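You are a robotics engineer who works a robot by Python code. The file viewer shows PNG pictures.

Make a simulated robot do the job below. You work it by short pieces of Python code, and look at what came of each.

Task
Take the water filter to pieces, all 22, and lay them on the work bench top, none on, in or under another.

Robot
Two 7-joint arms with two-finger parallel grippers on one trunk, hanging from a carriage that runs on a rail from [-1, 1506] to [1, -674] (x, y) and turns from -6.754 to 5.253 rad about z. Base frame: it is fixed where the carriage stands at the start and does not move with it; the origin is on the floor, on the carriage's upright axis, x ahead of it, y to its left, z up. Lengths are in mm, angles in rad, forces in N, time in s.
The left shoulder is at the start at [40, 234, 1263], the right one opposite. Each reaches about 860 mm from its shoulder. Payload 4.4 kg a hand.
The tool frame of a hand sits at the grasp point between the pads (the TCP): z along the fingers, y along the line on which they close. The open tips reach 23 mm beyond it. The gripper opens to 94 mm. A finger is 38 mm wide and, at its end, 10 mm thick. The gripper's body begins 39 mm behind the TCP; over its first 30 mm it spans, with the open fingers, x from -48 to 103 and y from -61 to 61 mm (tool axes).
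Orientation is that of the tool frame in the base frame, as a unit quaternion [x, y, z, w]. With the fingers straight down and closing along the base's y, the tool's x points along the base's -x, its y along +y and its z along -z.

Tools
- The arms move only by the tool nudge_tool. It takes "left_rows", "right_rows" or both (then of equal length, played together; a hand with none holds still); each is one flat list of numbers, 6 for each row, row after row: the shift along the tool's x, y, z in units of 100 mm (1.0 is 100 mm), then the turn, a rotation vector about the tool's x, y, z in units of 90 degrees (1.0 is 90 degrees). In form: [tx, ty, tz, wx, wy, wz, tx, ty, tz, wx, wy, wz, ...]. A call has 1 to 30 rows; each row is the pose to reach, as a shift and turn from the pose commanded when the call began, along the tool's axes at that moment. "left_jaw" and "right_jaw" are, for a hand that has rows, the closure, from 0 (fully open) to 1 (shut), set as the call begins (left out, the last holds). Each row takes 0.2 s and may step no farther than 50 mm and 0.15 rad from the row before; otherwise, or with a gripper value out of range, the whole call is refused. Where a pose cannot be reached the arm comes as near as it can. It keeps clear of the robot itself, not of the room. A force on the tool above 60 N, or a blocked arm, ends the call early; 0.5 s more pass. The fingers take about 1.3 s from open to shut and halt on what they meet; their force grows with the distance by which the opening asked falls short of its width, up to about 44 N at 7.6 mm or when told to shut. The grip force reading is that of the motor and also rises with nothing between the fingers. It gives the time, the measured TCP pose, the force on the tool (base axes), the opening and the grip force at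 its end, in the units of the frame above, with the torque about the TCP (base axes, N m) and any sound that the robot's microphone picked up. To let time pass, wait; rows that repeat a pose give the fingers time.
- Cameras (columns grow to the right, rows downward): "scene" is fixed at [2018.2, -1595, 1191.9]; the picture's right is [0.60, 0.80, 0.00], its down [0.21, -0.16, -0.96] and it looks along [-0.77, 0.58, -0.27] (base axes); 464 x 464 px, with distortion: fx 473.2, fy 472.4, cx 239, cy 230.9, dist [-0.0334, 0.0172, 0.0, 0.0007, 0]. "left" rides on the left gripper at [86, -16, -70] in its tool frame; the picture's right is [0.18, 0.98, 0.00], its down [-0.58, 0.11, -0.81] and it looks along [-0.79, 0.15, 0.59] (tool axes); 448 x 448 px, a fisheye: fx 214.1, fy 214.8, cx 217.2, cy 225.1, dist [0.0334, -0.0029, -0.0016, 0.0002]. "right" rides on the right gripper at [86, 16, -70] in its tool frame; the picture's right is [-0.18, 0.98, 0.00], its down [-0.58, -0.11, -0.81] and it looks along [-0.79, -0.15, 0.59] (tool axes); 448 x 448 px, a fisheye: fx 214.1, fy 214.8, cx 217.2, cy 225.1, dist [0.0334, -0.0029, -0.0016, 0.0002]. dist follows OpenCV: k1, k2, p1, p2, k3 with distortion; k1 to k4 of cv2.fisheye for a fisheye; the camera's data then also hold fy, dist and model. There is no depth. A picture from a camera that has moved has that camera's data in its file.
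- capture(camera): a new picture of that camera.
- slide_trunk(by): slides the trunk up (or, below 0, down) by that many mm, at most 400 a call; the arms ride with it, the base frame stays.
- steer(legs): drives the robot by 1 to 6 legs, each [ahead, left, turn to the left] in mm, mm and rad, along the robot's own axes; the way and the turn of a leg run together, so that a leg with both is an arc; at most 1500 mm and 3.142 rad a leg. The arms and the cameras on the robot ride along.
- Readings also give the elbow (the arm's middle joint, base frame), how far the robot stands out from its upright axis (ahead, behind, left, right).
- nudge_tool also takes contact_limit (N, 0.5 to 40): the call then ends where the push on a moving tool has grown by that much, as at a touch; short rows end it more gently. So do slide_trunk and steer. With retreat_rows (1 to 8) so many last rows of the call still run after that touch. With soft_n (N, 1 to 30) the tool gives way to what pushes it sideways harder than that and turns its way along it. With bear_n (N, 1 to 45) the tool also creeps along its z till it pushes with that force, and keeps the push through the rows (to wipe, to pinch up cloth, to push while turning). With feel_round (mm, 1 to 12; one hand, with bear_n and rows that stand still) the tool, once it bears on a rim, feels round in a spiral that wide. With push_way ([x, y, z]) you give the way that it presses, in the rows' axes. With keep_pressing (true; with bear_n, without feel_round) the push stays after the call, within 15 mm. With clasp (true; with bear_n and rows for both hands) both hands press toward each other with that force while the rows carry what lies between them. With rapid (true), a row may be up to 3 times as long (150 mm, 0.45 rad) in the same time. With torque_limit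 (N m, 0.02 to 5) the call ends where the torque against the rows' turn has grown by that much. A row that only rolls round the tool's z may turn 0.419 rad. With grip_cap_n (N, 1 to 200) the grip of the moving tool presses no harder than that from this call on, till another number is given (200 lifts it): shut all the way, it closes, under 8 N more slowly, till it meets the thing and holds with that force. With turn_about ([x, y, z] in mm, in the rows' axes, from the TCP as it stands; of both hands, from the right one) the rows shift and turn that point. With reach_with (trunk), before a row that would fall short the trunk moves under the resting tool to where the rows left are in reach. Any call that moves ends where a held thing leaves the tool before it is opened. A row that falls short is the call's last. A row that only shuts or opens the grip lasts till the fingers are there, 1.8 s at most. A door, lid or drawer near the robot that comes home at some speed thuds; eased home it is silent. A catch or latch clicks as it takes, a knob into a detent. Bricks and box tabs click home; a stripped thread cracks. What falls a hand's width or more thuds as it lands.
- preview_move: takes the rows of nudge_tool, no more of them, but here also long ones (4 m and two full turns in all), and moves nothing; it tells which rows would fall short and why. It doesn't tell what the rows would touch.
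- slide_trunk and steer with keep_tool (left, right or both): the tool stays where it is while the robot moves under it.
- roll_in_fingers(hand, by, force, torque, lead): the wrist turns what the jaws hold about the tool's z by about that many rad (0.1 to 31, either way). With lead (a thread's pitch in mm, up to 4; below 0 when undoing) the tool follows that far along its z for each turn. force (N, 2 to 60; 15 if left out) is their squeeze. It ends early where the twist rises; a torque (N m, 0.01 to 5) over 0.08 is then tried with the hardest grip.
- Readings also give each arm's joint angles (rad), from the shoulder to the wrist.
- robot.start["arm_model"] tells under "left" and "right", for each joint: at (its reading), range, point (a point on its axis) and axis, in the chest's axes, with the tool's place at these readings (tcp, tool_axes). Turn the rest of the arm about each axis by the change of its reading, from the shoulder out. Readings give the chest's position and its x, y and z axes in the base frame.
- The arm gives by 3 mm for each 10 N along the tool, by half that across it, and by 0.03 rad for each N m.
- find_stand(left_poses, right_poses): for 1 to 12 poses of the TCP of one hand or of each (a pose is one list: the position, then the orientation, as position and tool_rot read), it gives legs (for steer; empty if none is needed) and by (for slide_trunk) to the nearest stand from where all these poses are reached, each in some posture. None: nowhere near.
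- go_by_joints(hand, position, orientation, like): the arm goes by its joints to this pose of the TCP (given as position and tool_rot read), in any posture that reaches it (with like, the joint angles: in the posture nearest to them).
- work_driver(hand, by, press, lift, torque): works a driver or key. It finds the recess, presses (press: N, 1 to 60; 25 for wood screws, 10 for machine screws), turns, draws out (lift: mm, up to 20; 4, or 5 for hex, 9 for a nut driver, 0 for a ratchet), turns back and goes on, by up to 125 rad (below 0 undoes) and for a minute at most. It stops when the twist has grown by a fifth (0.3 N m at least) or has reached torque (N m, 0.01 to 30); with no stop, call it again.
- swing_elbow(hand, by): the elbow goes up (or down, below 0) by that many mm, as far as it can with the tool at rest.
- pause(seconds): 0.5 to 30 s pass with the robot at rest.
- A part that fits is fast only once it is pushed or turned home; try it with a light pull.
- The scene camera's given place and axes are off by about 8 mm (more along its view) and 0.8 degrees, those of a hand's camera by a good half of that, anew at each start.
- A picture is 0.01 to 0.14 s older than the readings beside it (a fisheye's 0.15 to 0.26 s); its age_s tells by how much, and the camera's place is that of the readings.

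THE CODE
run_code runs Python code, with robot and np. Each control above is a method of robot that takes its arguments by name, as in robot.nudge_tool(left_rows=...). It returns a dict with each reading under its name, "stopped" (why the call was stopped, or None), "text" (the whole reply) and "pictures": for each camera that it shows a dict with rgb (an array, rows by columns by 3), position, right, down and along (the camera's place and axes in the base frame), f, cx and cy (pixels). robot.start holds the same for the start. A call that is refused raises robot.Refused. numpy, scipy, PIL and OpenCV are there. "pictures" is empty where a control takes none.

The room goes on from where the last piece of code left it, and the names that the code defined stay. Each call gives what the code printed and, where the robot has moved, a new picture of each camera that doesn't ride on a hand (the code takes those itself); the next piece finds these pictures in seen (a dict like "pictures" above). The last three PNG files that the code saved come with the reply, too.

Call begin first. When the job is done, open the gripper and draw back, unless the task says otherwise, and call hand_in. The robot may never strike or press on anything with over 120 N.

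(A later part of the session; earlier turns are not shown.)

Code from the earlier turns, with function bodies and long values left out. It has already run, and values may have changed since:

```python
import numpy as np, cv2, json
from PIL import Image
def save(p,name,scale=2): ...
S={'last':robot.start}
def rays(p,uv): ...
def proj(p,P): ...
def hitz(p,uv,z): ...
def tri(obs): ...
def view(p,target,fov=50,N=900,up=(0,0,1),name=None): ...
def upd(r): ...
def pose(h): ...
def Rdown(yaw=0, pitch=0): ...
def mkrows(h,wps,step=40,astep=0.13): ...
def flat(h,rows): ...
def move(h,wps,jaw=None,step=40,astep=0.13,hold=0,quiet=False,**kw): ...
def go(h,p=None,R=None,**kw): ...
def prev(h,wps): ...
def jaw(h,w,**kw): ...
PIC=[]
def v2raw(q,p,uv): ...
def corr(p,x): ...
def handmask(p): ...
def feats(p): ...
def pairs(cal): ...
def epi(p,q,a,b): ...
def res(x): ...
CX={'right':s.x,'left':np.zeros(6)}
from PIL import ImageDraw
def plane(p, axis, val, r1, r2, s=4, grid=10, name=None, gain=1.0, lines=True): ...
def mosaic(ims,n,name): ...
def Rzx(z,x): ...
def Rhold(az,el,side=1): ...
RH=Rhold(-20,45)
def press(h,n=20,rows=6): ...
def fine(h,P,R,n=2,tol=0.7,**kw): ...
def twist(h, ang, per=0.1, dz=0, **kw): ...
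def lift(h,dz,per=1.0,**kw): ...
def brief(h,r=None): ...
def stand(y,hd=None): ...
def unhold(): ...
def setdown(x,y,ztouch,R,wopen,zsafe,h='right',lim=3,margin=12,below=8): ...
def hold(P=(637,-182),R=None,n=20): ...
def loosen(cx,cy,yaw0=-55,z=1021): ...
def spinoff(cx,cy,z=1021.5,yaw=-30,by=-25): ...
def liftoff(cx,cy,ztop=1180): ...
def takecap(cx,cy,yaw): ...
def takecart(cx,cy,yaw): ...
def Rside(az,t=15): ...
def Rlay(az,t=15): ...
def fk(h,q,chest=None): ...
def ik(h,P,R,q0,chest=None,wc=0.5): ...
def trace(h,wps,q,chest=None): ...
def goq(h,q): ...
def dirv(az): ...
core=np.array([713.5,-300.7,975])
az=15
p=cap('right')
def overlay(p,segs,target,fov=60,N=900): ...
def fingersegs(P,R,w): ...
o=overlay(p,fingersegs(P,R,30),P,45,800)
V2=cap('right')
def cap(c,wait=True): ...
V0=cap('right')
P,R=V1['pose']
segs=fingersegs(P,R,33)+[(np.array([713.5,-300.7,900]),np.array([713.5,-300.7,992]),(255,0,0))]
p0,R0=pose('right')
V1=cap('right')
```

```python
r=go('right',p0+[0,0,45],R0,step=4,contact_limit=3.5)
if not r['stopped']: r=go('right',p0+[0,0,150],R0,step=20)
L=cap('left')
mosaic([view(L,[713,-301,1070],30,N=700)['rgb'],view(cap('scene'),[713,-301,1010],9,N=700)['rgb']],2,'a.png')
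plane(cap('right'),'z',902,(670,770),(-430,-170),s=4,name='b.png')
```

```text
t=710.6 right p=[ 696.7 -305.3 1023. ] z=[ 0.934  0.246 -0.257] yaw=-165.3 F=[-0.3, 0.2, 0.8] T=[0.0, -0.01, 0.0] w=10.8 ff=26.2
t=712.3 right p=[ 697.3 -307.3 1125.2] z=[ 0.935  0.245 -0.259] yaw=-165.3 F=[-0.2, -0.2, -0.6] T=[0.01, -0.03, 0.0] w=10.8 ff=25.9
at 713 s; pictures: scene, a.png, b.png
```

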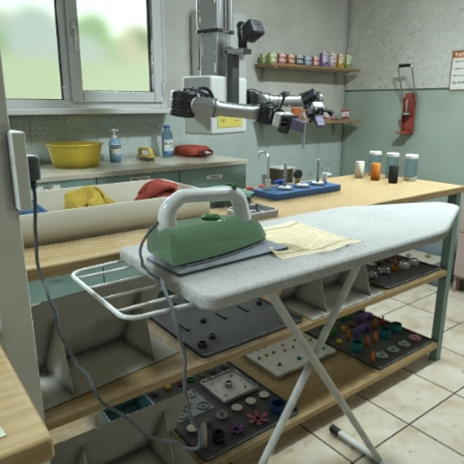

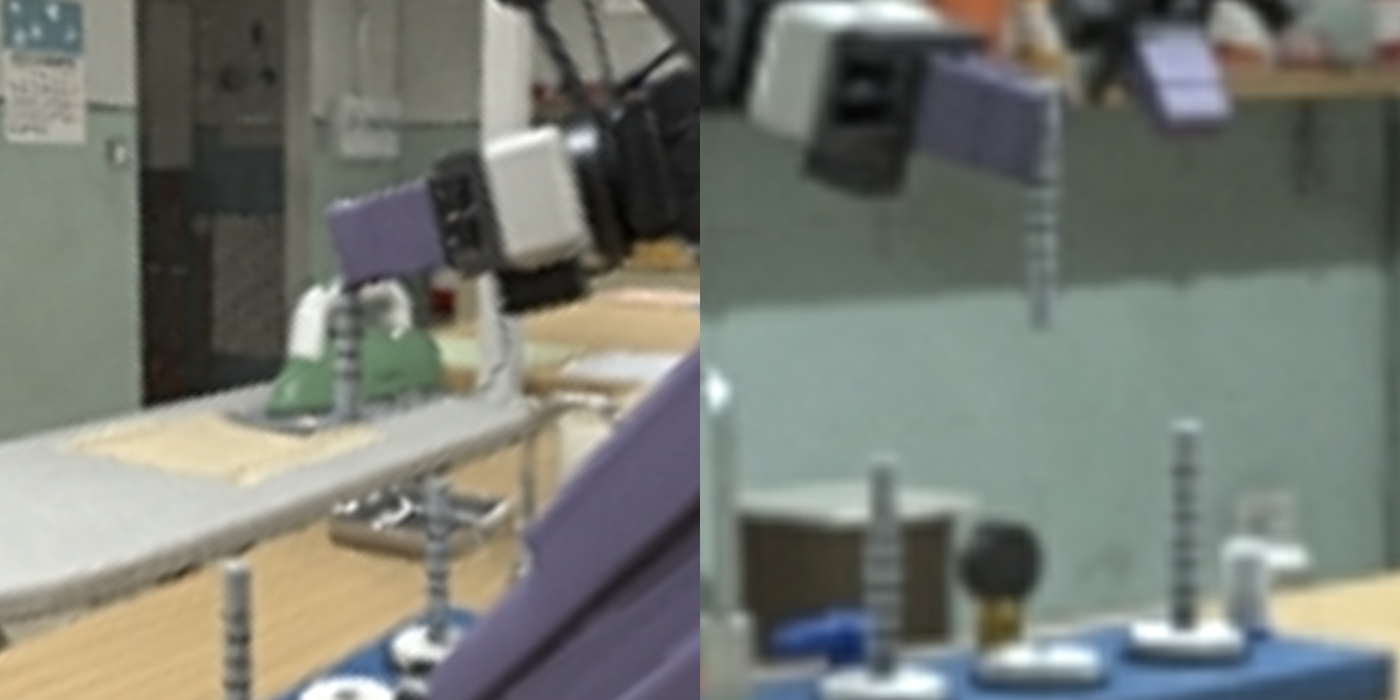

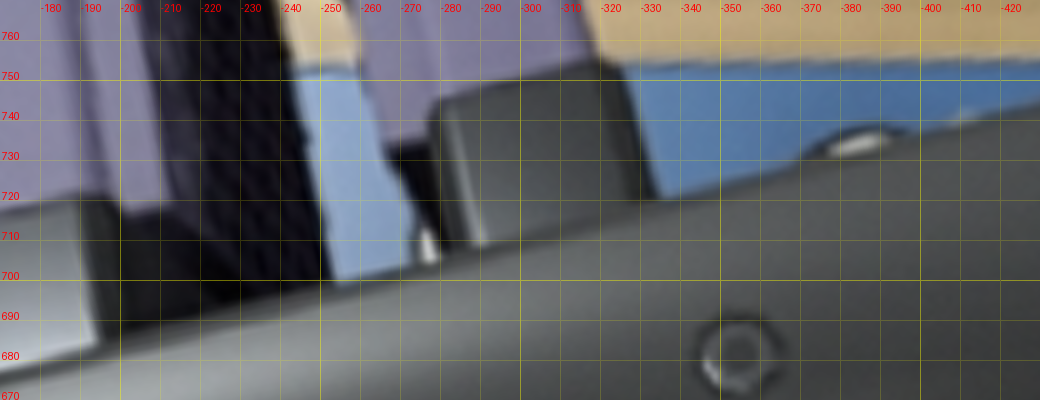

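```python
def layrod(x,y,yc):
    go('right',[640,-300,1140],Rside(0),quiet=True)
    r=go('right',[620,-300,1120],Rlay(0),quiet=True); print(r['right_joint angles'],r['right_width'])
    stand(yc,0.3)
    p,_=pose('right')
    go('right',[x,y,1050],Rlay(0),quiet=True)
    go('right',[x,y,920],Rlay(0),quiet=True,step=25)
    go('right',[x,y,898],Rlay(0),quiet=True,step=8,hold=1)
    r=go('right',[x,y,876],Rlay(0),step=2,contact_limit=3)
    if not r['stopped']: return False
    S['pic0']=cap('right')
    jaw('right',16); upd(robot.pause(seconds=1.0))
    p,_=pose('right')
    go('right',p+[0,0,20],None,step=4,quiet=True)
    go('right',p+[0,0,70],None,step=20,quiet=True)
    S['pic']=cap('right')
    go('right',[x,y,1100],None,quiet=True,jaw=1-30/94.2)
    return True
ok=layrod(615,125,300)
mosaic([view(S['pic0'],[600,125,868],60,N=600)['rgb'],plane(S['pic'],'z',866,(480,680),(25,225),s=3)],2,'a.png')
```

```text
[1.593, 0.761, -1.45, 1.445, 1.803, -1.847, -2.1] 10.8
stand [-2.1, 294.1, 0.313] None [619.3, 205.1, 1120.2] [418.5, 604.6, 1118.2] 10.8
t=725.9 right p=[616.7 124.9 887.8] z=[-0.26   0.    -0.966] yaw=179.9 F=[-0.1, 0.5, 0.4] T=[0.03, -0.03, -0.02] w=10.8 ff=25.8 STOP=stopped in row 8 (right hand): the force on the tool changed by as much as was asked; the commanded pose now l
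t=727.2 right p=[616.6 125.  887.8] z=[-0.258 -0.001 -0.966] yaw=-179.4 F=[0.6, -0.5, 0.1] T=[-0.01, 0.03, 0.0] w=15.8 ff=0.1
at 732 s; pictures: scene, a.png
```

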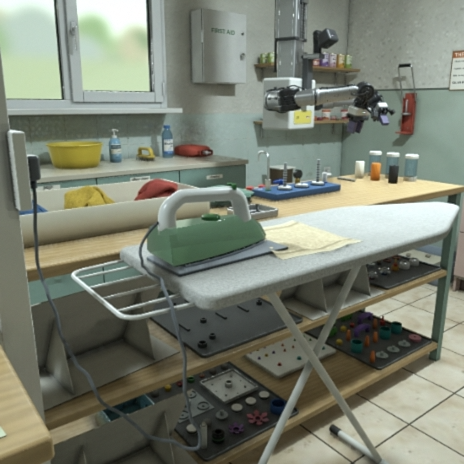

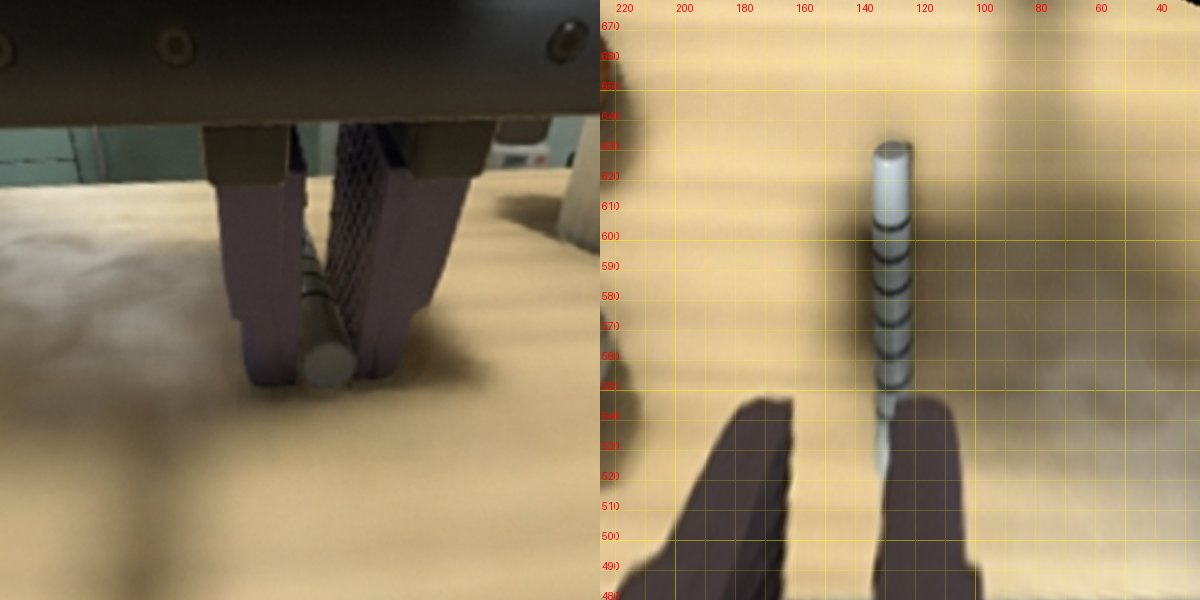

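```python
def takerod(cx,cy,az,yc):
    p,_=pose('right')
    go('right',[630,p[1],1130],Rside(0,30),quiet=True)
    stand(yc,0.3)
    core=np.array([cx,cy,975.])
    pv=robot.preview_move(right_rows=flat('right',[(core-60*dirv(az)+[0,0,110],Rside(az)),(core-60*dirv(az),Rside(az)),(core-16*dirv(az),Rside(az)),(core-16*dirv(az)+[0,0,150],Rside(az))]))
    if 'every row' not in pv['text']: print(pv['text']); return False
    go('right',core-55*dirv(az)+[0,0,110],Rside(az),quiet=True,jaw=1-30/94.2)
    go('right',core-55*dirv(az)+[0,0,50],Rside(az),step=20,quiet=True)
    r=go('right',core-55*dirv(az),Rside(az),step=8,quiet=True,contact_limit=3)
    if r['stopped']: return False
    r=go('right',core-15.5*dirv(az),Rside(az),step=5,contact_limit=3)
    if r['stopped']: return False
    r=jaw('right',0,grip_cap_n=30); upd(robot.pause(seconds=0.5))
    S['pic1']=cap('right')
    if not 8<S['last']['right_width']<13: return False
    p0,R0=pose('right')
    r=go('right',p0+[0,0,30],Rside(az),step=3,contact_limit=3.5)
    if r['stopped']: return False
    go('right',p0+[0,0,165],Rside(az),step=25)
    return True
ok=takerod(712,-211,-15,-100)
if ok: ok=layrod(615,75,250)
mosaic([view(S['pic1'],[712,-211,950],50,N=600)['rgb'],plane(S['pic'],'z',866,(480,680),(-25,175),s=3)],2,'a.png')
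```

```text
stand [-1.1, -101.4, 0.316] None [632.1, -269.3, 1128.8] [418.5, 209.6, 1119.1] 29.9
t=745.0 right p=[ 698.  -206.8  975. ] z=[ 0.933 -0.253 -0.256] yaw=165.0 F=[0.3, -0.4, -0.2] T=[0.03, 0.0, -0.04] w=29.9 ff=0.1
t=746.8 right p=[ 698.7 -206.9  975.1] z=[ 0.934 -0.25  -0.255] yaw=165.2 F=[-0.2, 0.2, 0.2] T=[-0.02, 0.0, 0.05] w=10.4 ff=25.6
t=750.2 right p=[ 698.4 -206.9 1004.3] z=[ 0.933 -0.248 -0.262] yaw=165.2 F=[0.0, -0.3, 0.7] T=[0.0, 0.01, 0.01] w=10.4 ff=26.1
t=751.8 right p=[ 699.8 -206.4 1140.4] z=[ 0.932 -0.254 -0.26 ] yaw=164.7 F=[-0.4, -0.6, -0.6] T=[-0.02, 0.0, -0.01] w=10.4 ff=25.7
[1.534, 0.984, -1.396, 1.511, 1.745, -1.887, -2.257] 10.4
stand [1.0, 252.9, 0.31] None [618.0, 46.3, 1121.3] [420.0, 557.7, 1118.4] 10.4
t=764.3 right p=[615.6  74.8 886.4] z=[-0.258  0.001 -0.966] yaw=179.8 F=[0.3, 0.5, 0.0] T=[0.01, -0.01, 0.0] w=10.4 ff=26.4 STOP=stopped in row 8 (right hand): the force on the tool changed by as much as was asked; the commanded pose now l
t=765.3 right p=[614.8  74.3 886.8] z=[-0.258 -0.001 -0.966] yaw=-179.8 F=[-0.2, 0.3, 0.8] T=[-0.03, 0.0, -0.01] w=15.6 ff=0.1
at 770 s; pictures: scene, a.png
```

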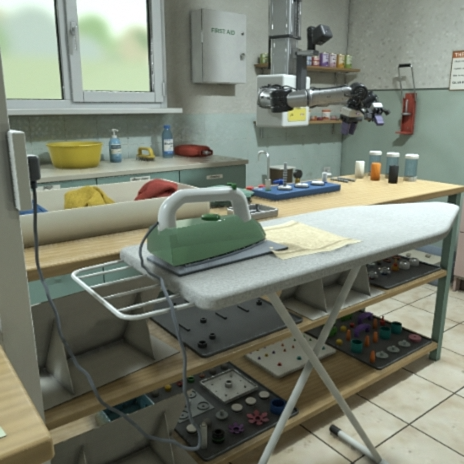

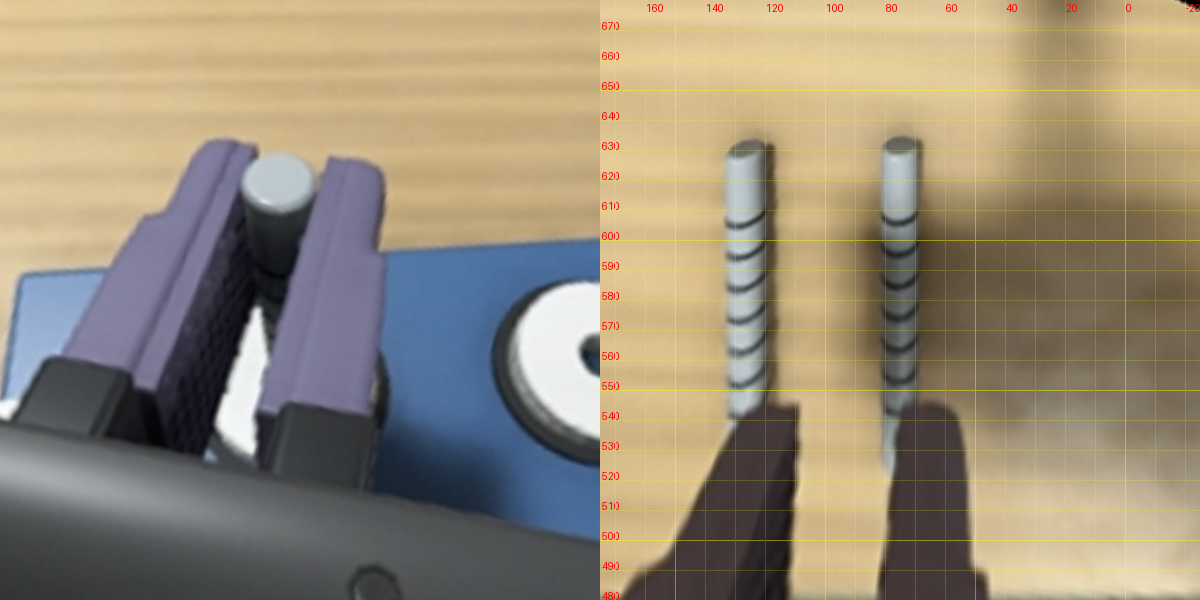

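```python
ok=takerod(716,-390.5,-25,-230)
if ok: ok=layrod(615,25,200)
mosaic([view(S['pic1'],[716,-391,950],70,N=600)['rgb'],plane(S['pic'],'z',866,(480,680),(-50,150),s=3)],2,'a.png')
```

```text
stand [0.3, -239.3, 0.31] None [629.1, -412.5, 1129.4] [418.9, 68.7, 1118.6] 29.9
t=783.6 right p=[ 703.4 -385.7  974.6] z=[ 0.874 -0.416 -0.251] yaw=154.5 F=[0.3, -0.2, 0.8] T=[-0.01, 0.01, -0.03] w=29.9 ff=0.1
t=785.3 right p=[ 703.4 -385.6  974.6] z=[ 0.876 -0.413 -0.249] yaw=154.7 F=[0.9, 0.5, 0.7] T=[0.0, 0.04, 0.03] w=10.6 ff=23.8
t=789.0 right p=[ 703.  -384.4 1005.2] z=[ 0.877 -0.406 -0.259] yaw=155.2 F=[-0.6, -0.3, -0.4] T=[-0.04, 0.0, 0.04] w=10.6 ff=24.1
t=790.6 right p=[ 704.3 -387.5 1138.5] z=[ 0.874 -0.409 -0.261] yaw=154.9 F=[-0.2, 0.2, -0.5] T=[0.01, -0.01, 0.03] w=10.6 ff=24.3
[1.543, 0.691, -1.398, 1.41, 1.759, -1.85, -2.065] 10.6
stand [1.1, 201.0, 0.313] None [620.6, 138.3, 1120.8] [418.0, 508.9, 1118.9] 10.6
t=803.8 right p=[613.8  25.8 886.6] z=[-0.262  0.002 -0.965] yaw=179.9 F=[-0.8, -0.1, 0.1] T=[-0.02, 0.01, -0.02] w=10.6 ff=23.7 STOP=stopped in row 8 (right hand): the force on the tool changed by as much as was asked; the commanded pose now l
t=805.1 right p=[613.7  23.1 886.9] z=[-0.26  -0.001 -0.966] yaw=-179.7 F=[0.1, -0.1, 0.6] T=[0.0, 0.02, -0.01] w=15.6 ff=0.0
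at 810 s; pictures: scene, a.png
```

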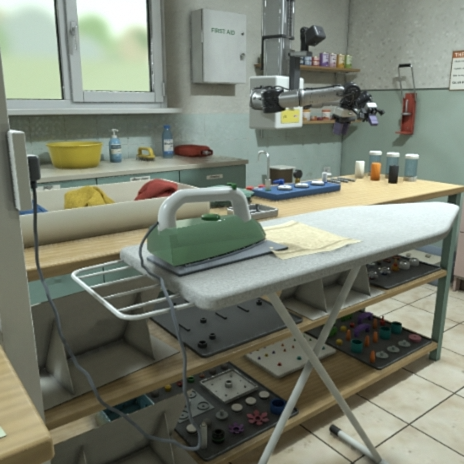

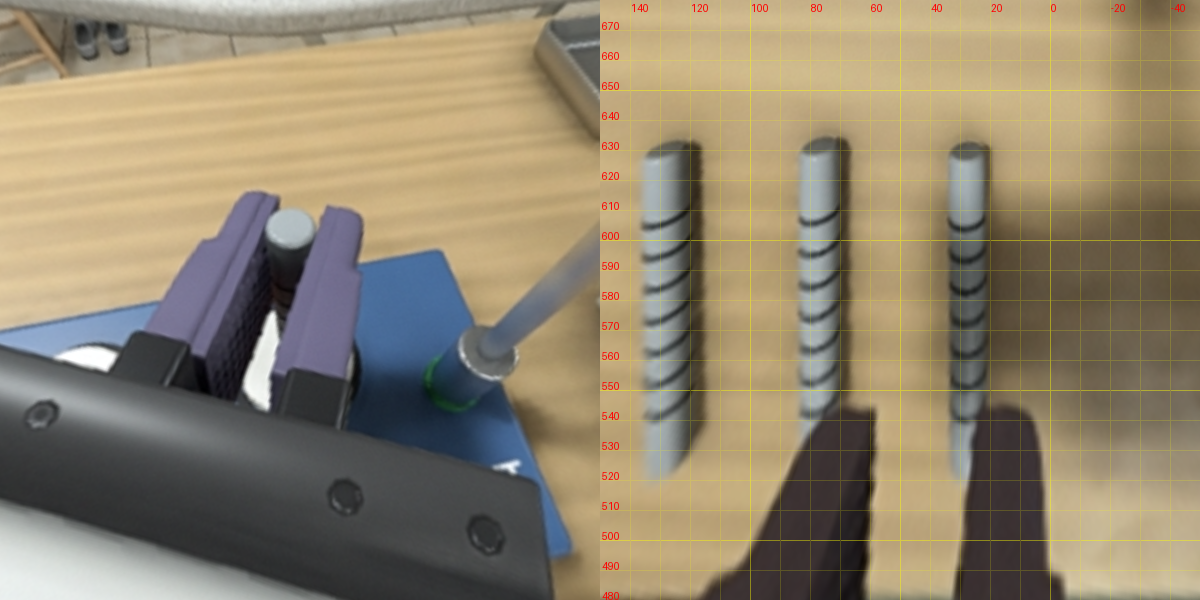

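```python
go('right',[630,pose('right')[0][1],1140],Rside(0,30),quiet=True)
stand(-380,0.3)
print(pose('right')[0],S['last']['right_joint angles'])
tap=np.array([693,-456.5,988.]); az=90.7
w=[([680,-540,1140],Rside(45,30)),(tap-60*dirv(az)+[0,0,130],Rside(az)),(tap-60*dirv(az),Rside(az)),(tap-14*dirv(az),Rside(az)),(tap-14*dirv(az)+[0,0,150],Rside(az))]
prev('right',w)
trace('right',w,np.array(S['last']['right_joint angles']))
```

```text
stand [-1.5, -383.1, 0.31] None [628.6, -557.9, 1140.6] [420.3, -76.1, 1119.7] 29.8
[ 628.6 -557.9 1140.6] [1.41, 1.185, -1.412, 2.18, 0.508, -1.363, -1.744]
right hand would fall short: row 2, 3, 4, 5 (row 2: joint 7 at its end (1 is at the shoulder); short by 33.0 mm and 0.785 rad; another posture of the arm reaches the last pose; with reach_with the robot looks for a place from which the rows are in reach)
[680, -540, 1140] [ 1.78  1.24 -1.86  1.85  1.35 -0.43 -2.84] err 0.1 elbow [ 357. -875. 1255.]
[ 693.73302005 -516.49552218 1118.        ] [ 1.61  1.03 -1.84  1.3  -0.08  0.98 -1.68] err 0.0 elbow [ 411. -818. 1231.]
[ 693.73302005 -516.49552218  988.        ] [ 1.21  0.94 -1.57  1.13 -0.17  1.02 -1.83] err 0.0 elbow [ 415. -795. 1145.]
[ 693.17103801 -470.49895518  988.        ] [ 1.15  0.88 -1.45  1.16 -0.28  0.94 -1.75] err 0.0 elbow [ 421. -776. 1129.]
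[ 693.17103801 -470.49895518 1138.        ] [ 1.38  0.98 -1.41  1.34 -0.41  0.94 -1.41] err 0.0 elbow [ 419. -802. 1192.]
at 817 s; pictures: scene
```

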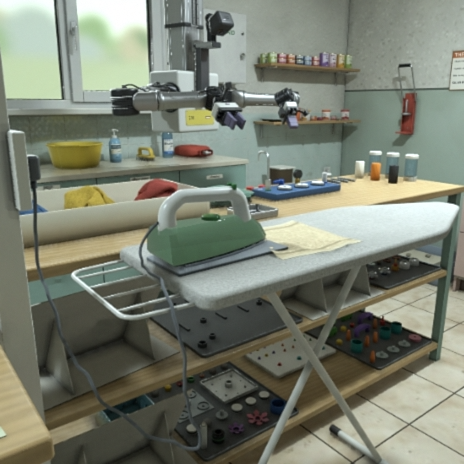

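```python
qg,e=ik('right',tap-60*dirv(az)+[0,0,170],Rside(az),np.array([1.61,1.03,-1.7,1.3,-0.08,0.98,-1.68]))
q0=np.array(S['last']['right_joint angles'])
print([fk('right',q0+(qg-q0)*s)[0].round() for s in np.linspace(0,1,6)])
r=goq('right',qg)
if abs(r['right_joint angles'][5]-qg[5])<0.4:
    go('right',tap-60*dirv(az)+[0,0,60],Rside(az),step=20,quiet=True)
    p=cap('right'); save(p,'a.png'); print(S['last']['right_elbow'])
```

```text
[array([ 629., -557., 1141.]), array([ 687., -522., 1170.]), array([ 718., -496., 1195.]), array([ 725., -482., 1203.]), array([ 714., -487., 1188.]), array([ 694., -516., 1158.])]
target [ 694. -516. 1158.] [-0.01  0.97 -0.26] elbow [ 406. -824. 1220.]
t=820.4 right p=[ 694.5 -515.6 1158. ] z=[-0.011  0.966 -0.259] yaw=-89.4 F=[-0.5, -0.6, -0.9] T=[0.01, 0.01, 0.0] w=29.8 ff=0.0
[1.527, 1.052, -1.576, 1.321, -0.291, 1.011, -1.456]
[409.4, -813.1, 1171.4]
at 823 s; pictures: scene, a.png
```

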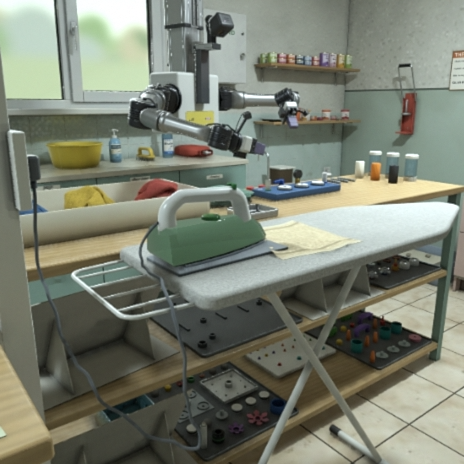

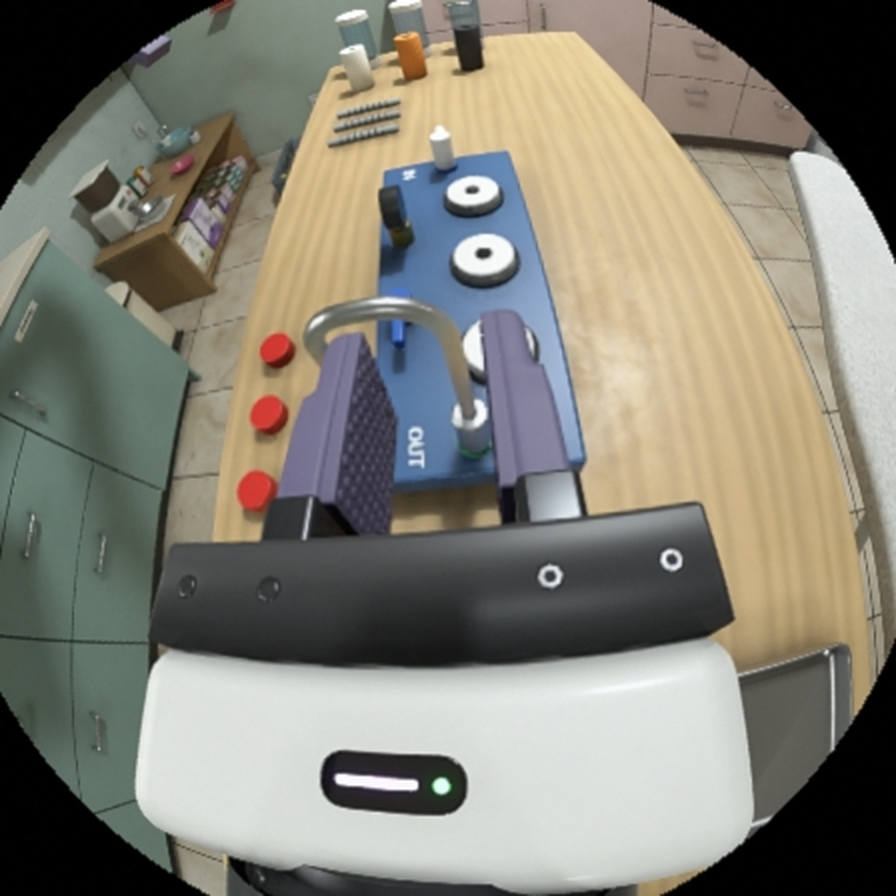

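```python
tap[2]=984
r=go('right',tap-55*dirv(az),Rside(az),step=8,quiet=True,contact_limit=3)
if not r['stopped']: r=go('right',tap-14*dirv(az),Rside(az),step=5,contact_limit=3)
a=cap('right')
if not r['stopped']:
    r=jaw('right',0,grip_cap_n=40); upd(robot.pause(seconds=0.5)); brief('right')
    p0,R0=pose('right')
    r=go('right',p0+[0,0,14],R0,step=2,contact_limit=3.5)
b=cap('right'); brief('right')
mosaic([view(a,[693,-457,950],50,N=600)['rgb'],view(b,[693,-457,950],50,N=600)['rgb'],view(cap('scene'),[693,-457,950],7,N=600)['rgb']],3,'a.png')
```

```text
t=827.7 right p=[ 693.8 -469.4  986. ] z=[-0.009  0.966 -0.259] yaw=-89.5 F=[-0.5, -0.2, -0.1] T=[0.04, 0.02, 0.02] w=29.8 ff=0.1
t=829.2 right p=[ 694.1 -469.7  986. ] z=[-0.008  0.966 -0.259] yaw=-89.4 F=[1.4, -0.6, 0.1] T=[-0.03, -0.23, 0.0] w=7.6 ff=44.2
t=829.7 right p=[ 694.1 -469.7  986. ] z=[-0.009  0.966 -0.26 ] yaw=-89.4 F=[0.8, -0.4, 0.2] T=[0.0, -0.31, -0.01] w=7.6 ff=44.0
t=830.7 right p=[ 693.9 -469.7  986. ] z=[-0.009  0.966 -0.26 ] yaw=-89.4 F=[-0.5, -0.1, -0.4] T=[-0.03, -0.31, -0.03] w=7.6 ff=44.0 STOP=stopped in row 2 (right hand): the force on the tool changed by as much as was asked; the commanded pose now l
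t=831.2 right p=[ 693.9 -469.7  986. ] z=[-0.009  0.966 -0.26 ] yaw=-89.4 F=[-0.8, 0.4, 0.0] T=[-0.05, -0.31, 0.02] w=7.6 ff=43.7
at 831 s; pictures: scene, a.png
```

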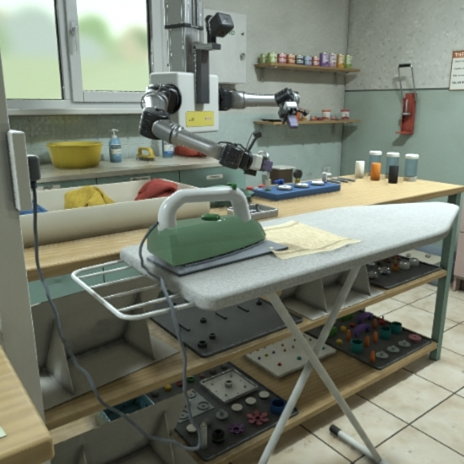

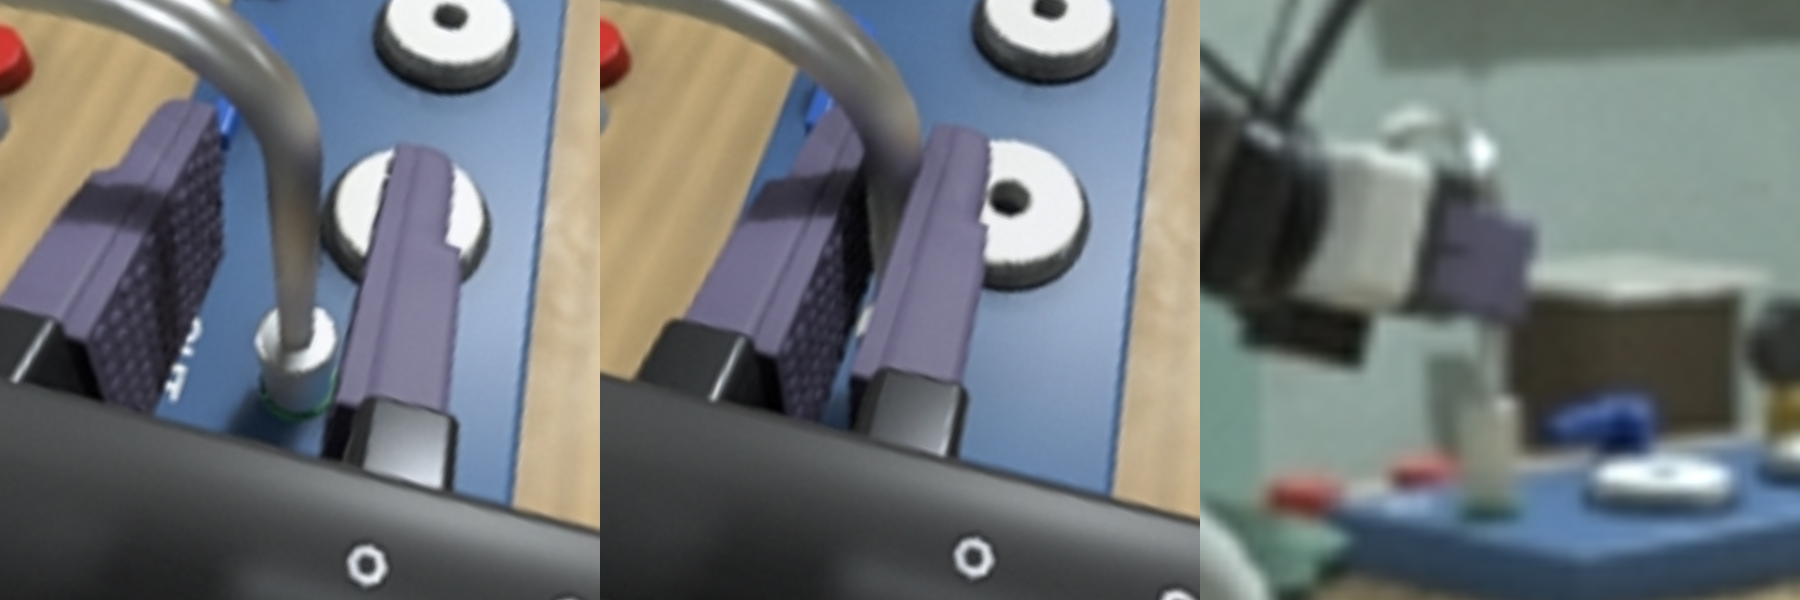

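```python
jaw('right',30)
go('right',tap-60*dirv(az),Rside(az),step=10,quiet=True)
go('right',tap-70*dirv(az)+[-20,0,130],Rside(az),step=25,quiet=True)
stand(-400,0.12)
print(S['last']['text'])
RB=Rhold(-35,55)
tipB=np.array([708,-381,902.]); TB=tipB-RB.apply([0,-8,22]); print(TB)
prev('left',[(TB+[-120,110,170],RB),(TB+[0,0,60],RB),(TB,RB)])
trace('left',[(TB+[-120,110,170],RB),(TB+[0,0,60],RB),(TB,RB)],np.array(S['last']['left_joint angles']))
```

```text
t=832.0 right p=[ 693.4 -469.   986. ] z=[-0.02   0.966 -0.26 ] yaw=-88.8 F=[-0.7, 0.4, 0.9] T=[0.03, 0.02, 0.01] w=29.5 ff=0.1
stand [2.1, -396.5, 0.123] None [636.1, -665.0, 1112.1] [470.3, -176.4, 1119.6] 29.5
time_s: 836.7
left_position: [470.3, -176.4, 1119.6]
left_tool_rot: [0.804, 0.456, 0.189, 0.332]
left_force: [0.6, 0.0, -0.7]
left_torque: [-0.01, -0.01, 0.02]
left_width: 0.1
left_finger_force: 33.3
left_joint angles: [1.562, 1.002, -1.527, 2.243, 1.1, -0.967, -0.843]
left_elbow: [199.8, 159.7, 1224.1]
right_position: [636.1, -665.0, 1112.1]
right_tool_rot: [0.609, 0.509, 0.466, -0.391]
right_force: [-0.1, 0.3, 0.7]
right_torque: [-0.02, -0.01, -0.02]
right_width: 29.5
right_finger_force: 0.0
right_joint angles: [1.415, 1.105, -1.539, 1.4, -0.29, 0.967, -1.531]
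right_elbow: [300.9, -919.6, 1193.1]
trunk travel left (down, up): [-361.0, 409.0]
robot x, y, heading: [2.1, -396.5, 0.123]
stands out: [635.0, 94.0, 600.0, 620.0]
chest position: [0.1, -398.6, 1224.5]
chest axes: [[0.9925, 0.1224, 0.0001], [-0.1224, 0.9925, 0.0003], [-0.0001, -0.0003, 1.0]]
[ 703.03146174 -377.52099206  924.60995647]
every row is in reach
[ 583.03146174 -267.52099206 1094.60995647] [ 1.52  0.57 -1.5   1.75  1.25 -1.08 -1.06] err 0.0 elbow [ 320.   53. 1211.]
[ 703.03146174 -377.52099206  984.60995647] [ 1.35  0.08 -1.48  0.99  1.22 -0.91 -1.35] err 0.0 elbow [ 376. -117. 1144.]
[ 703.03146174 -377.52099206  924.60995647] [ 1.25  0.04 -1.46  0.89  1.17 -0.84 -1.41] err 0.0 elbow [ 367. -132. 1108.]
at 837 s; pictures: scene
```

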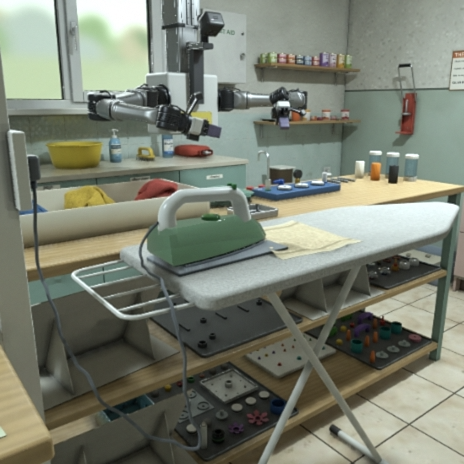

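```python
def boxes(h,w):
    c=16 if h=='right' else -16
    return {'f+':((-19,w/2,-39),(19,w/2+15,23)),'f-':((-19,-w/2-15,-39),(19,-w/2,23)),'body':((-26,-63,-100),(26,63,-39)),'bump':((-50,-30,-100),(-26,30,-39)),
      'cam':((65,c-22,-100),(105,c+22,-42)),'brk':((26,-25,-125),(90,25,-70)),'wrist':((-45,-45,-210),(45,45,-100))}
def cyl(x,y,r,z0,z1):
    a=np.linspace(0,2*np.pi,16,endpoint=False); zs=np.linspace(z0,z1,max(2,int((z1-z0)/6)+1))
    return np.array([[x+r*np.cos(t),y+r*np.sin(t),z] for t in a for z in zs]+[[x,y,z1]])
def boxpts(lo,hi,s=6):
    g=[np.linspace(lo[i],hi[i],max(2,int((hi[i]-lo[i])/s)+1)) for i in range(3)]
    return np.array(np.meshgrid(*g)).reshape(3,-1).T
OB={'gauge':boxpts((634,-275,890),(655,-237,949)),'valve':np.r_[cyl(645.5,-346,10,890,914),boxpts((641,-386,902),(650,-350,913))],
 'tap':np.r_[cyl(693,-456.5,12,890,932),cyl(693,-456.5,5,930,1030),boxpts((632,-462,1022),(698,-451,1037)),cyl(637,-456.5,5,988,1030)],
 'inlet':np.r_[cyl(688,-146,12,890,932),boxpts((682,-146,914),(694,-110,928))],
 'b1':cyl(712,-211,29,890,902),'b2':cyl(713.5,-300.7,29,890,902),'b3':cyl(715.5,-390.5,29,890,902),'base':boxpts((619,-478,889),(761,-123,890),10)}
def clear(h,P,R,w,obs=None,lim=25):
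    out=[]
    for n,pts in (obs or OB).items():
        l=R.inv().apply(pts-P)
        for b,(lo,hi) in boxes(h,w).items():
            d=np.linalg.norm(np.maximum(0,np.maximum(np.array(lo)-l,l-np.array(hi))),axis=1).min()
            if d<lim: out.append((round(d),n,b))
    return sorted(out)
def handpts(h,P,R,w): return np.vstack([P+R.apply(boxpts(lo,hi,10)) for lo,hi in boxes(h,w).values()])
print(clear('left',TB,RB,0)); print(clear('left',TB,RB,0,{'R':handpts('right',tap-14*dirv(az),Rside(az),30)},60))
for a_,e_ in [(-45,55),(-45,60),(-35,62)]:
    R_=Rhold(a_,e_); T_=tipB-R_.apply([0,-8,22]); print(a_,e_,clear('left',T_,R_,0),clear('left',T_,R_,0,{'R':handpts('right',tap-14*dirv(az),Rside(az),30)},40))
```

```text
[(1, 'b3', 'f-'), (6, 'b3', 'f+'), (6, 'valve', 'body'), (7, 'base', 'f-'), (16, 'base', 'f+')]
[(28, 'R', 'body'), (29, 'R', 'bump'), (55, 'R', 'wrist'), (59, 'R', 'f+')]
-45 55 [(0, 'b3', 'f-'), (6, 'b3', 'f+'), (7, 'valve', 'body'), (8, 'base', 'f-'), (15, 'gauge', 'body'), (16, 'base', 'f+'), (24, 'b2', 'body')] [(28, 'R', 'body'), (36, 'R', 'bump')]
-45 60 [(0, 'b3', 'f-'), (5, 'b3', 'f+'), (8, 'base', 'f-'), (13, 'valve', 'body'), (15, 'base', 'f+'), (22, 'gauge', 'body')] [(23, 'R', 'body'), (31, 'R', 'bump')]
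-35 62 [(1, 'b3', 'f-'), (4, 'b3', 'f+'), (8, 'base', 'f-'), (15, 'base', 'f+'), (16, 'valve', 'body')] [(22, 'R', 'body'), (24, 'R', 'bump')]
at 837 s; pictures: none, as the robot has not moved
```

```python
RB=Rhold(-37,61); TB=tipB-RB.apply([0,-8,22])
move('left',[(TB+[-120,110,170],RB),(TB+[-10,10,70],RB)],step=30,quiet=True)
go('left',TB+[0,0,14],RB,step=10,quiet=True,hold=1,contact_limit=4)
r=go('left',TB+[0,0,-8],RB,step=2,contact_limit=4)
assert r['stopped']
press('left',25)
L=cap('left'); save(L,'b.png')
go('right',tap-70*dirv(az)+[0,0,120],Rside(az),step=25,quiet=True)
go('right',tap-60*dirv(az)+[0,0,40],Rside(az),step=20,quiet=True)
r=go('right',tap-55*dirv(az),Rside(az),step=8,quiet=True,contact_limit=3)
if not r['stopped']: r=go('right',tap-14*dirv(az),Rside(az),step=5,contact_limit=3)
a=cap('right')
view(a,[693,-457,950],70,N=600,name='a.png')
```

```text
t=844.4 left p=[ 705.1 -379.1  927.9] z=[ 0.394 -0.288 -0.873] yaw=-127.1 F=[-0.5, -0.2, 0.5] T=[-0.01, 0.05, 0.01] w=0.1 ff=33.2 STOP=stopped in row 8 (left hand): the force on the tool changed by as much as was asked; the commanded pose now li
t=845.9 left p=[ 705.1 -378.9  927.8] z=[ 0.396 -0.3   -0.868] yaw=-127.0 F=[-10.4, 1.8, 24.1] T=[-0.05, 0.22, 0.04] w=0.1 ff=33.5
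t=854.7 right p=[ 694.  -468.7  984.1] z=[-0.013  0.965 -0.262] yaw=-89.4 F=[0.9, 0.0, -0.3] T=[0.0, -0.01, 0.01] w=29.5 ff=0.0
at 855 s; pictures: scene, b.png, a.png
```

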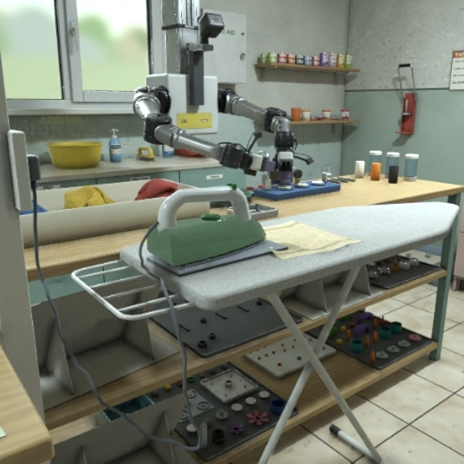

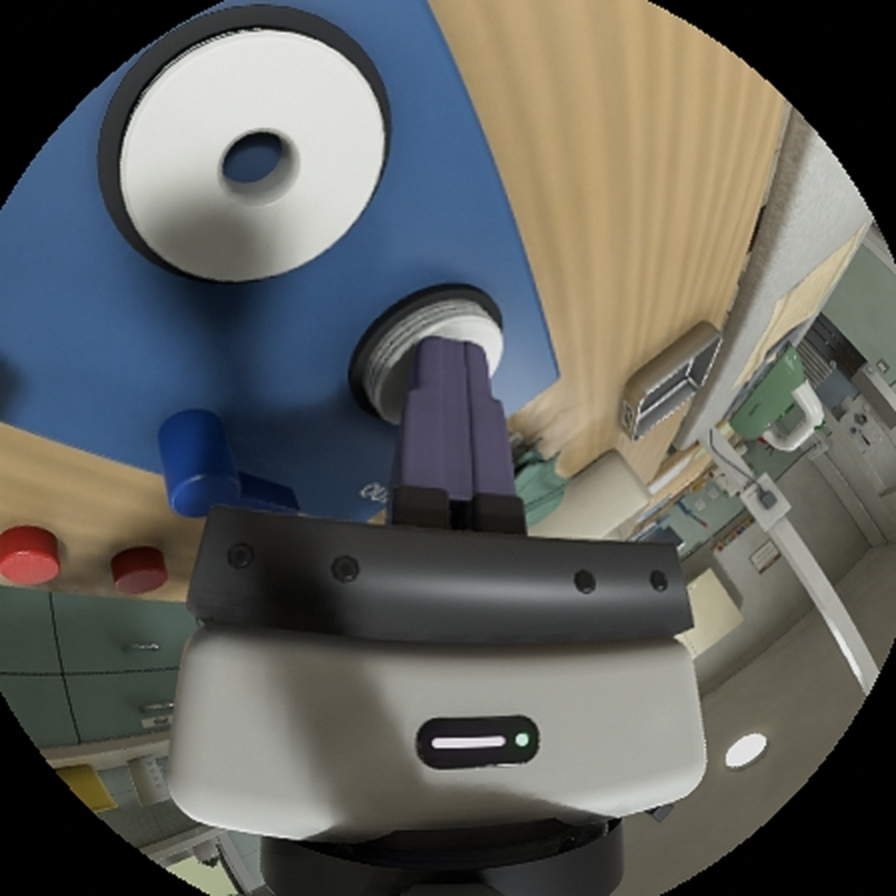

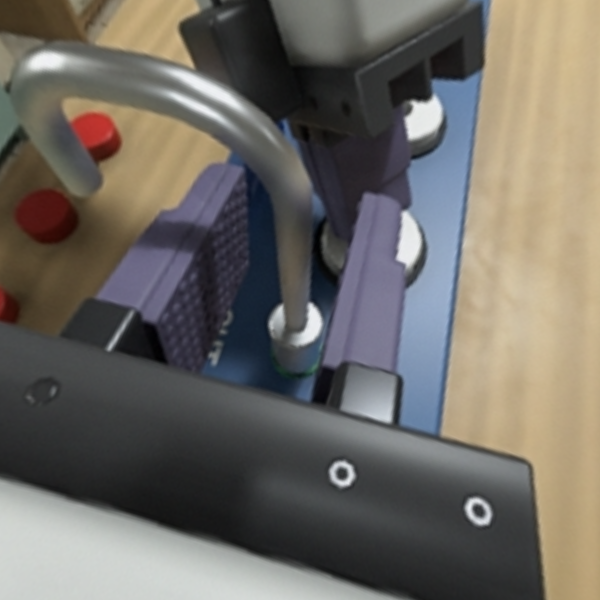

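```python
r=jaw('right',0,grip_cap_n=60); upd(robot.pause(seconds=0.5)); brief('right')
z0=pose('right')[0][2]; n=0
for i in range(14):
    r=lift('right',1.0); n+=1
    if r['right_force'][2]<-15 or r['right_position'][2]>z0+6: break
brief('left'); print(n)
b=cap('right'); mosaic([view(b,[693,-457,950],50,N=600)['rgb'],view(cap('scene'),[693,-457,950],7,N=600)['rgb']],2,'a.png')
```

```text
t=856.2 right p=[ 693.9 -468.3  984.4] z=[-0.007  0.965 -0.262] yaw=-89.5 F=[3.2, -0.2, 0.2] T=[0.03, -0.32, 0.02] w=7.4 ff=43.8
t=856.7 right p=[ 693.9 -468.3  984.4] z=[-0.007  0.965 -0.262] yaw=-89.5 F=[2.9, 0.1, 0.1] T=[-0.01, -0.32, 0.0] w=7.4 ff=44.2
t=857.2 right p=[ 693.8 -468.3  984.4] z=[-0.007  0.965 -0.264] yaw=-89.5 F=[5.4, 1.0, -2.7] T=[0.0, -0.36, -0.02] w=7.4 ff=44.0
t=857.5 right p=[ 693.8 -468.3  984.4] z=[-0.009  0.965 -0.262] yaw=-89.4 F=[7.7, 1.6, -5.2] T=[0.1, -0.39, -0.03] w=7.4 ff=44.2
t=857.9 right p=[ 693.8 -468.3  984.4] z=[-0.007  0.965 -0.264] yaw=-89.5 F=[8.3, 0.8, -7.4] T=[0.15, -0.37, 0.0] w=7.4 ff=44.7
t=858.6 right p=[ 694.1 -469.4  988.4] z=[-0.005  0.966 -0.26 ] yaw=-89.6 F=[2.8, 1.2, -0.5] T=[0.05, -0.23, -0.03] w=7.4 ff=44.0
   >> heard: pop
t=859.0 right p=[ 694.6 -469.4  988.8] z=[-0.009  0.965 -0.261] yaw=-89.5 F=[1.6, 0.9, -1.2] T=[0.01, -0.15, -0.02] w=7.3 ff=43.9
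t=859.6 right p=[ 693.  -469.9  989.1] z=[-0.004  0.965 -0.261] yaw=-89.7 F=[2.9, 1.0, -1.3] T=[0.06, -0.23, -0.06] w=7.3 ff=43.9
t=860.2 right p=[ 693.3 -469.   989.6] z=[-0.004  0.965 -0.261] yaw=-89.7 F=[3.5, 0.0, -1.5] T=[0.01, -0.21, -0.01] w=7.3 ff=43.7
t=860.5 right p=[ 692.9 -469.2  990.7] z=[-0.009  0.966 -0.259] yaw=-89.5 F=[2.6, 0.4, -2.6] T=[0.1, -0.23, -0.06] w=7.3 ff=44.0
t=860.5 left p=[ 705.2 -378.9  927.8] z=[ 0.396 -0.296 -0.869] yaw=-127.1 F=[-10.8, 2.6, 25.1] T=[-0.11, 0.26, 0.01] w=0.1 ff=33.2
8
at 861 s; pictures: scene, a.png
```

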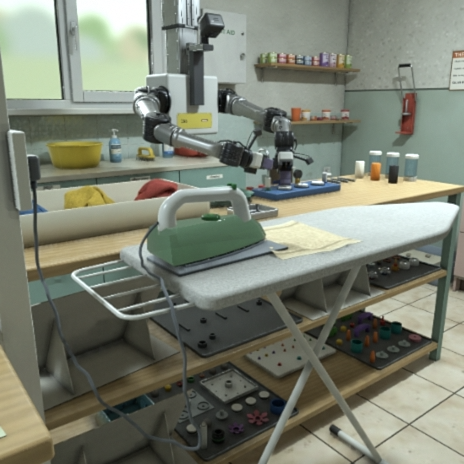

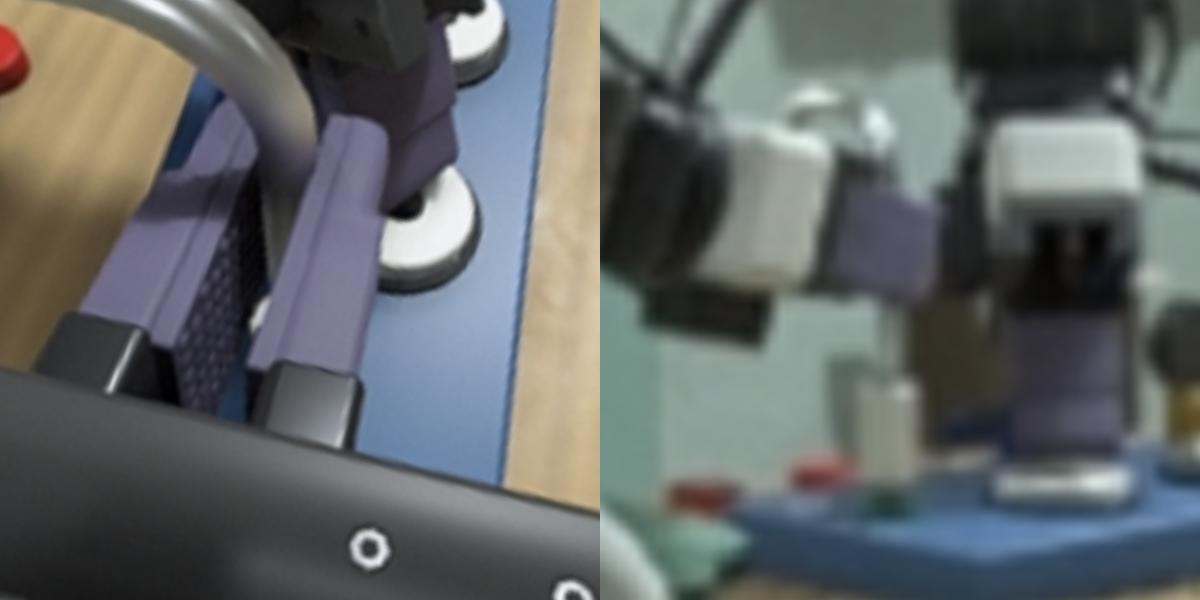

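```python
p0,R0=pose('right')
r=go('right',p0+[0.7,0,12],R0,step=2,contact_limit=8)
a=cap('scene')
if not r['stopped']: r=go('right',p0+[0.7,0,35],R0,step=3,contact_limit=8)
b=cap('scene')
mosaic([view(a,[693,-457,940],6,N=600)['rgb'],view(b,[693,-457,940],6,N=600)['rgb']],2,'a.png')
```

```text
t=862.7 right p=[ 694.4 -469.7 1003.3] z=[-0.009  0.965 -0.261] yaw=-89.5 F=[-0.4, 0.1, -0.9] T=[0.02, 0.01, 0.0] w=7.3 ff=43.7
t=865.0 right p=[ 694.5 -469.4 1027.5] z=[-0.004  0.965 -0.261] yaw=-89.7 F=[-0.5, -0.2, -1.0] T=[0.0, -0.02, -0.01] w=7.3 ff=44.2
at 865 s; pictures: scene, a.png
```

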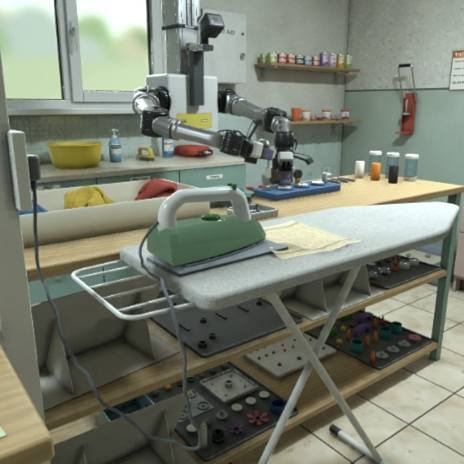

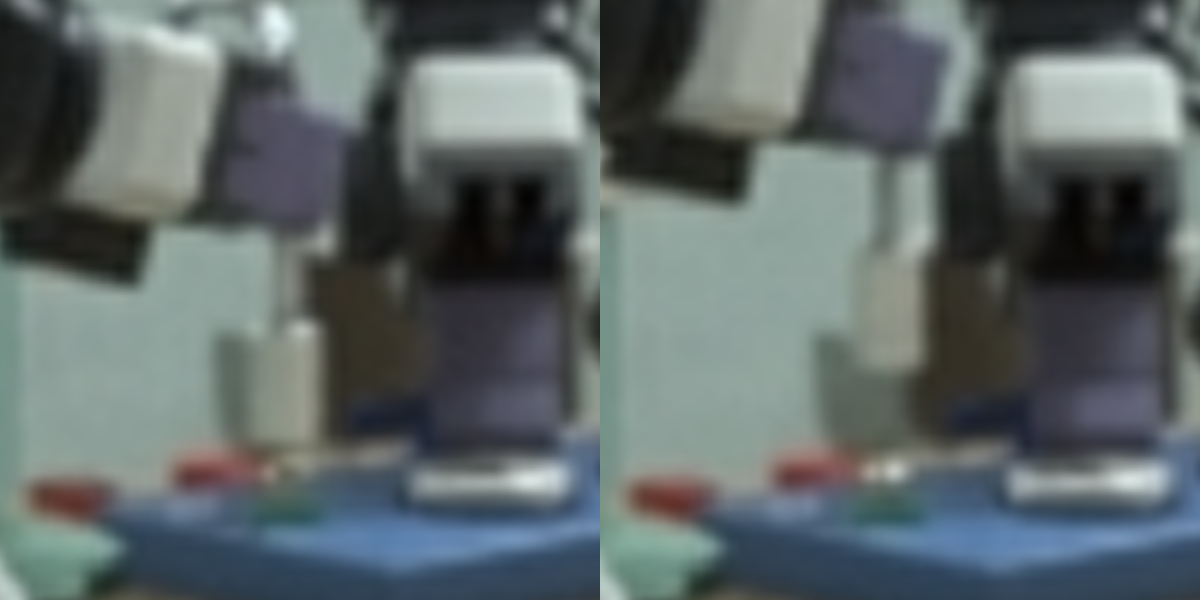

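```python
go('right',[690,-510,1060],Rside(az),step=15,quiet=True)
go('right',[660,-520,1150],Rside(az),step=25,quiet=True)
p,_=pose('left')
move('left',[(p+[0,0,15],RB),(p+[-10,10,75],RB),(p+[-150,150,190],RB)],step=20,quiet=True)
go('left',[450,-100,1120],RH,quiet=True)
w=[([620,-520,1130],Rlay(90)),([580,-520,1100],Rlay(180))]
r=prev('right',w)
if 'every row' in r['text']:
    for x in w: r=go('right',*x)
    print(r['right_joint angles'])
    stand(170,0.3)
    go('right',[562,-22,1000],Rlay(180),quiet=True)
    go('right',[562,-22,930],Rlay(180),quiet=True,step=15)
    p=cap('right'); save(p,'a.png'); view(cap('left'),[580,-40,900],35,N=700,name='b.png')
```

```text
every row is in reach
t=876.5 right p=[ 621.4 -518.7 1129. ] z=[-0.004 -0.248 -0.969] yaw=-90.0 F=[0.3, -0.5, 0.0] T=[-0.01, 0.01, 0.02] w=7.3 ff=44.1
t=879.5 right p=[ 580.4 -520.  1100.9] z=[ 0.26  -0.008 -0.966] yaw=-0.1 F=[0.4, 0.2, 0.3] T=[-0.03, 0.01, 0.04] w=7.3 ff=44.2
[2.018, 0.639, -2.098, 1.812, -1.532, 1.168, -1.901]
stand [0.8, 159.3, 0.298] None [591.2, 144.3, 1101.1] [389.6, 534.3, 1119.6] 7.3
at 888 s; pictures: scene, a.png, b.png
```

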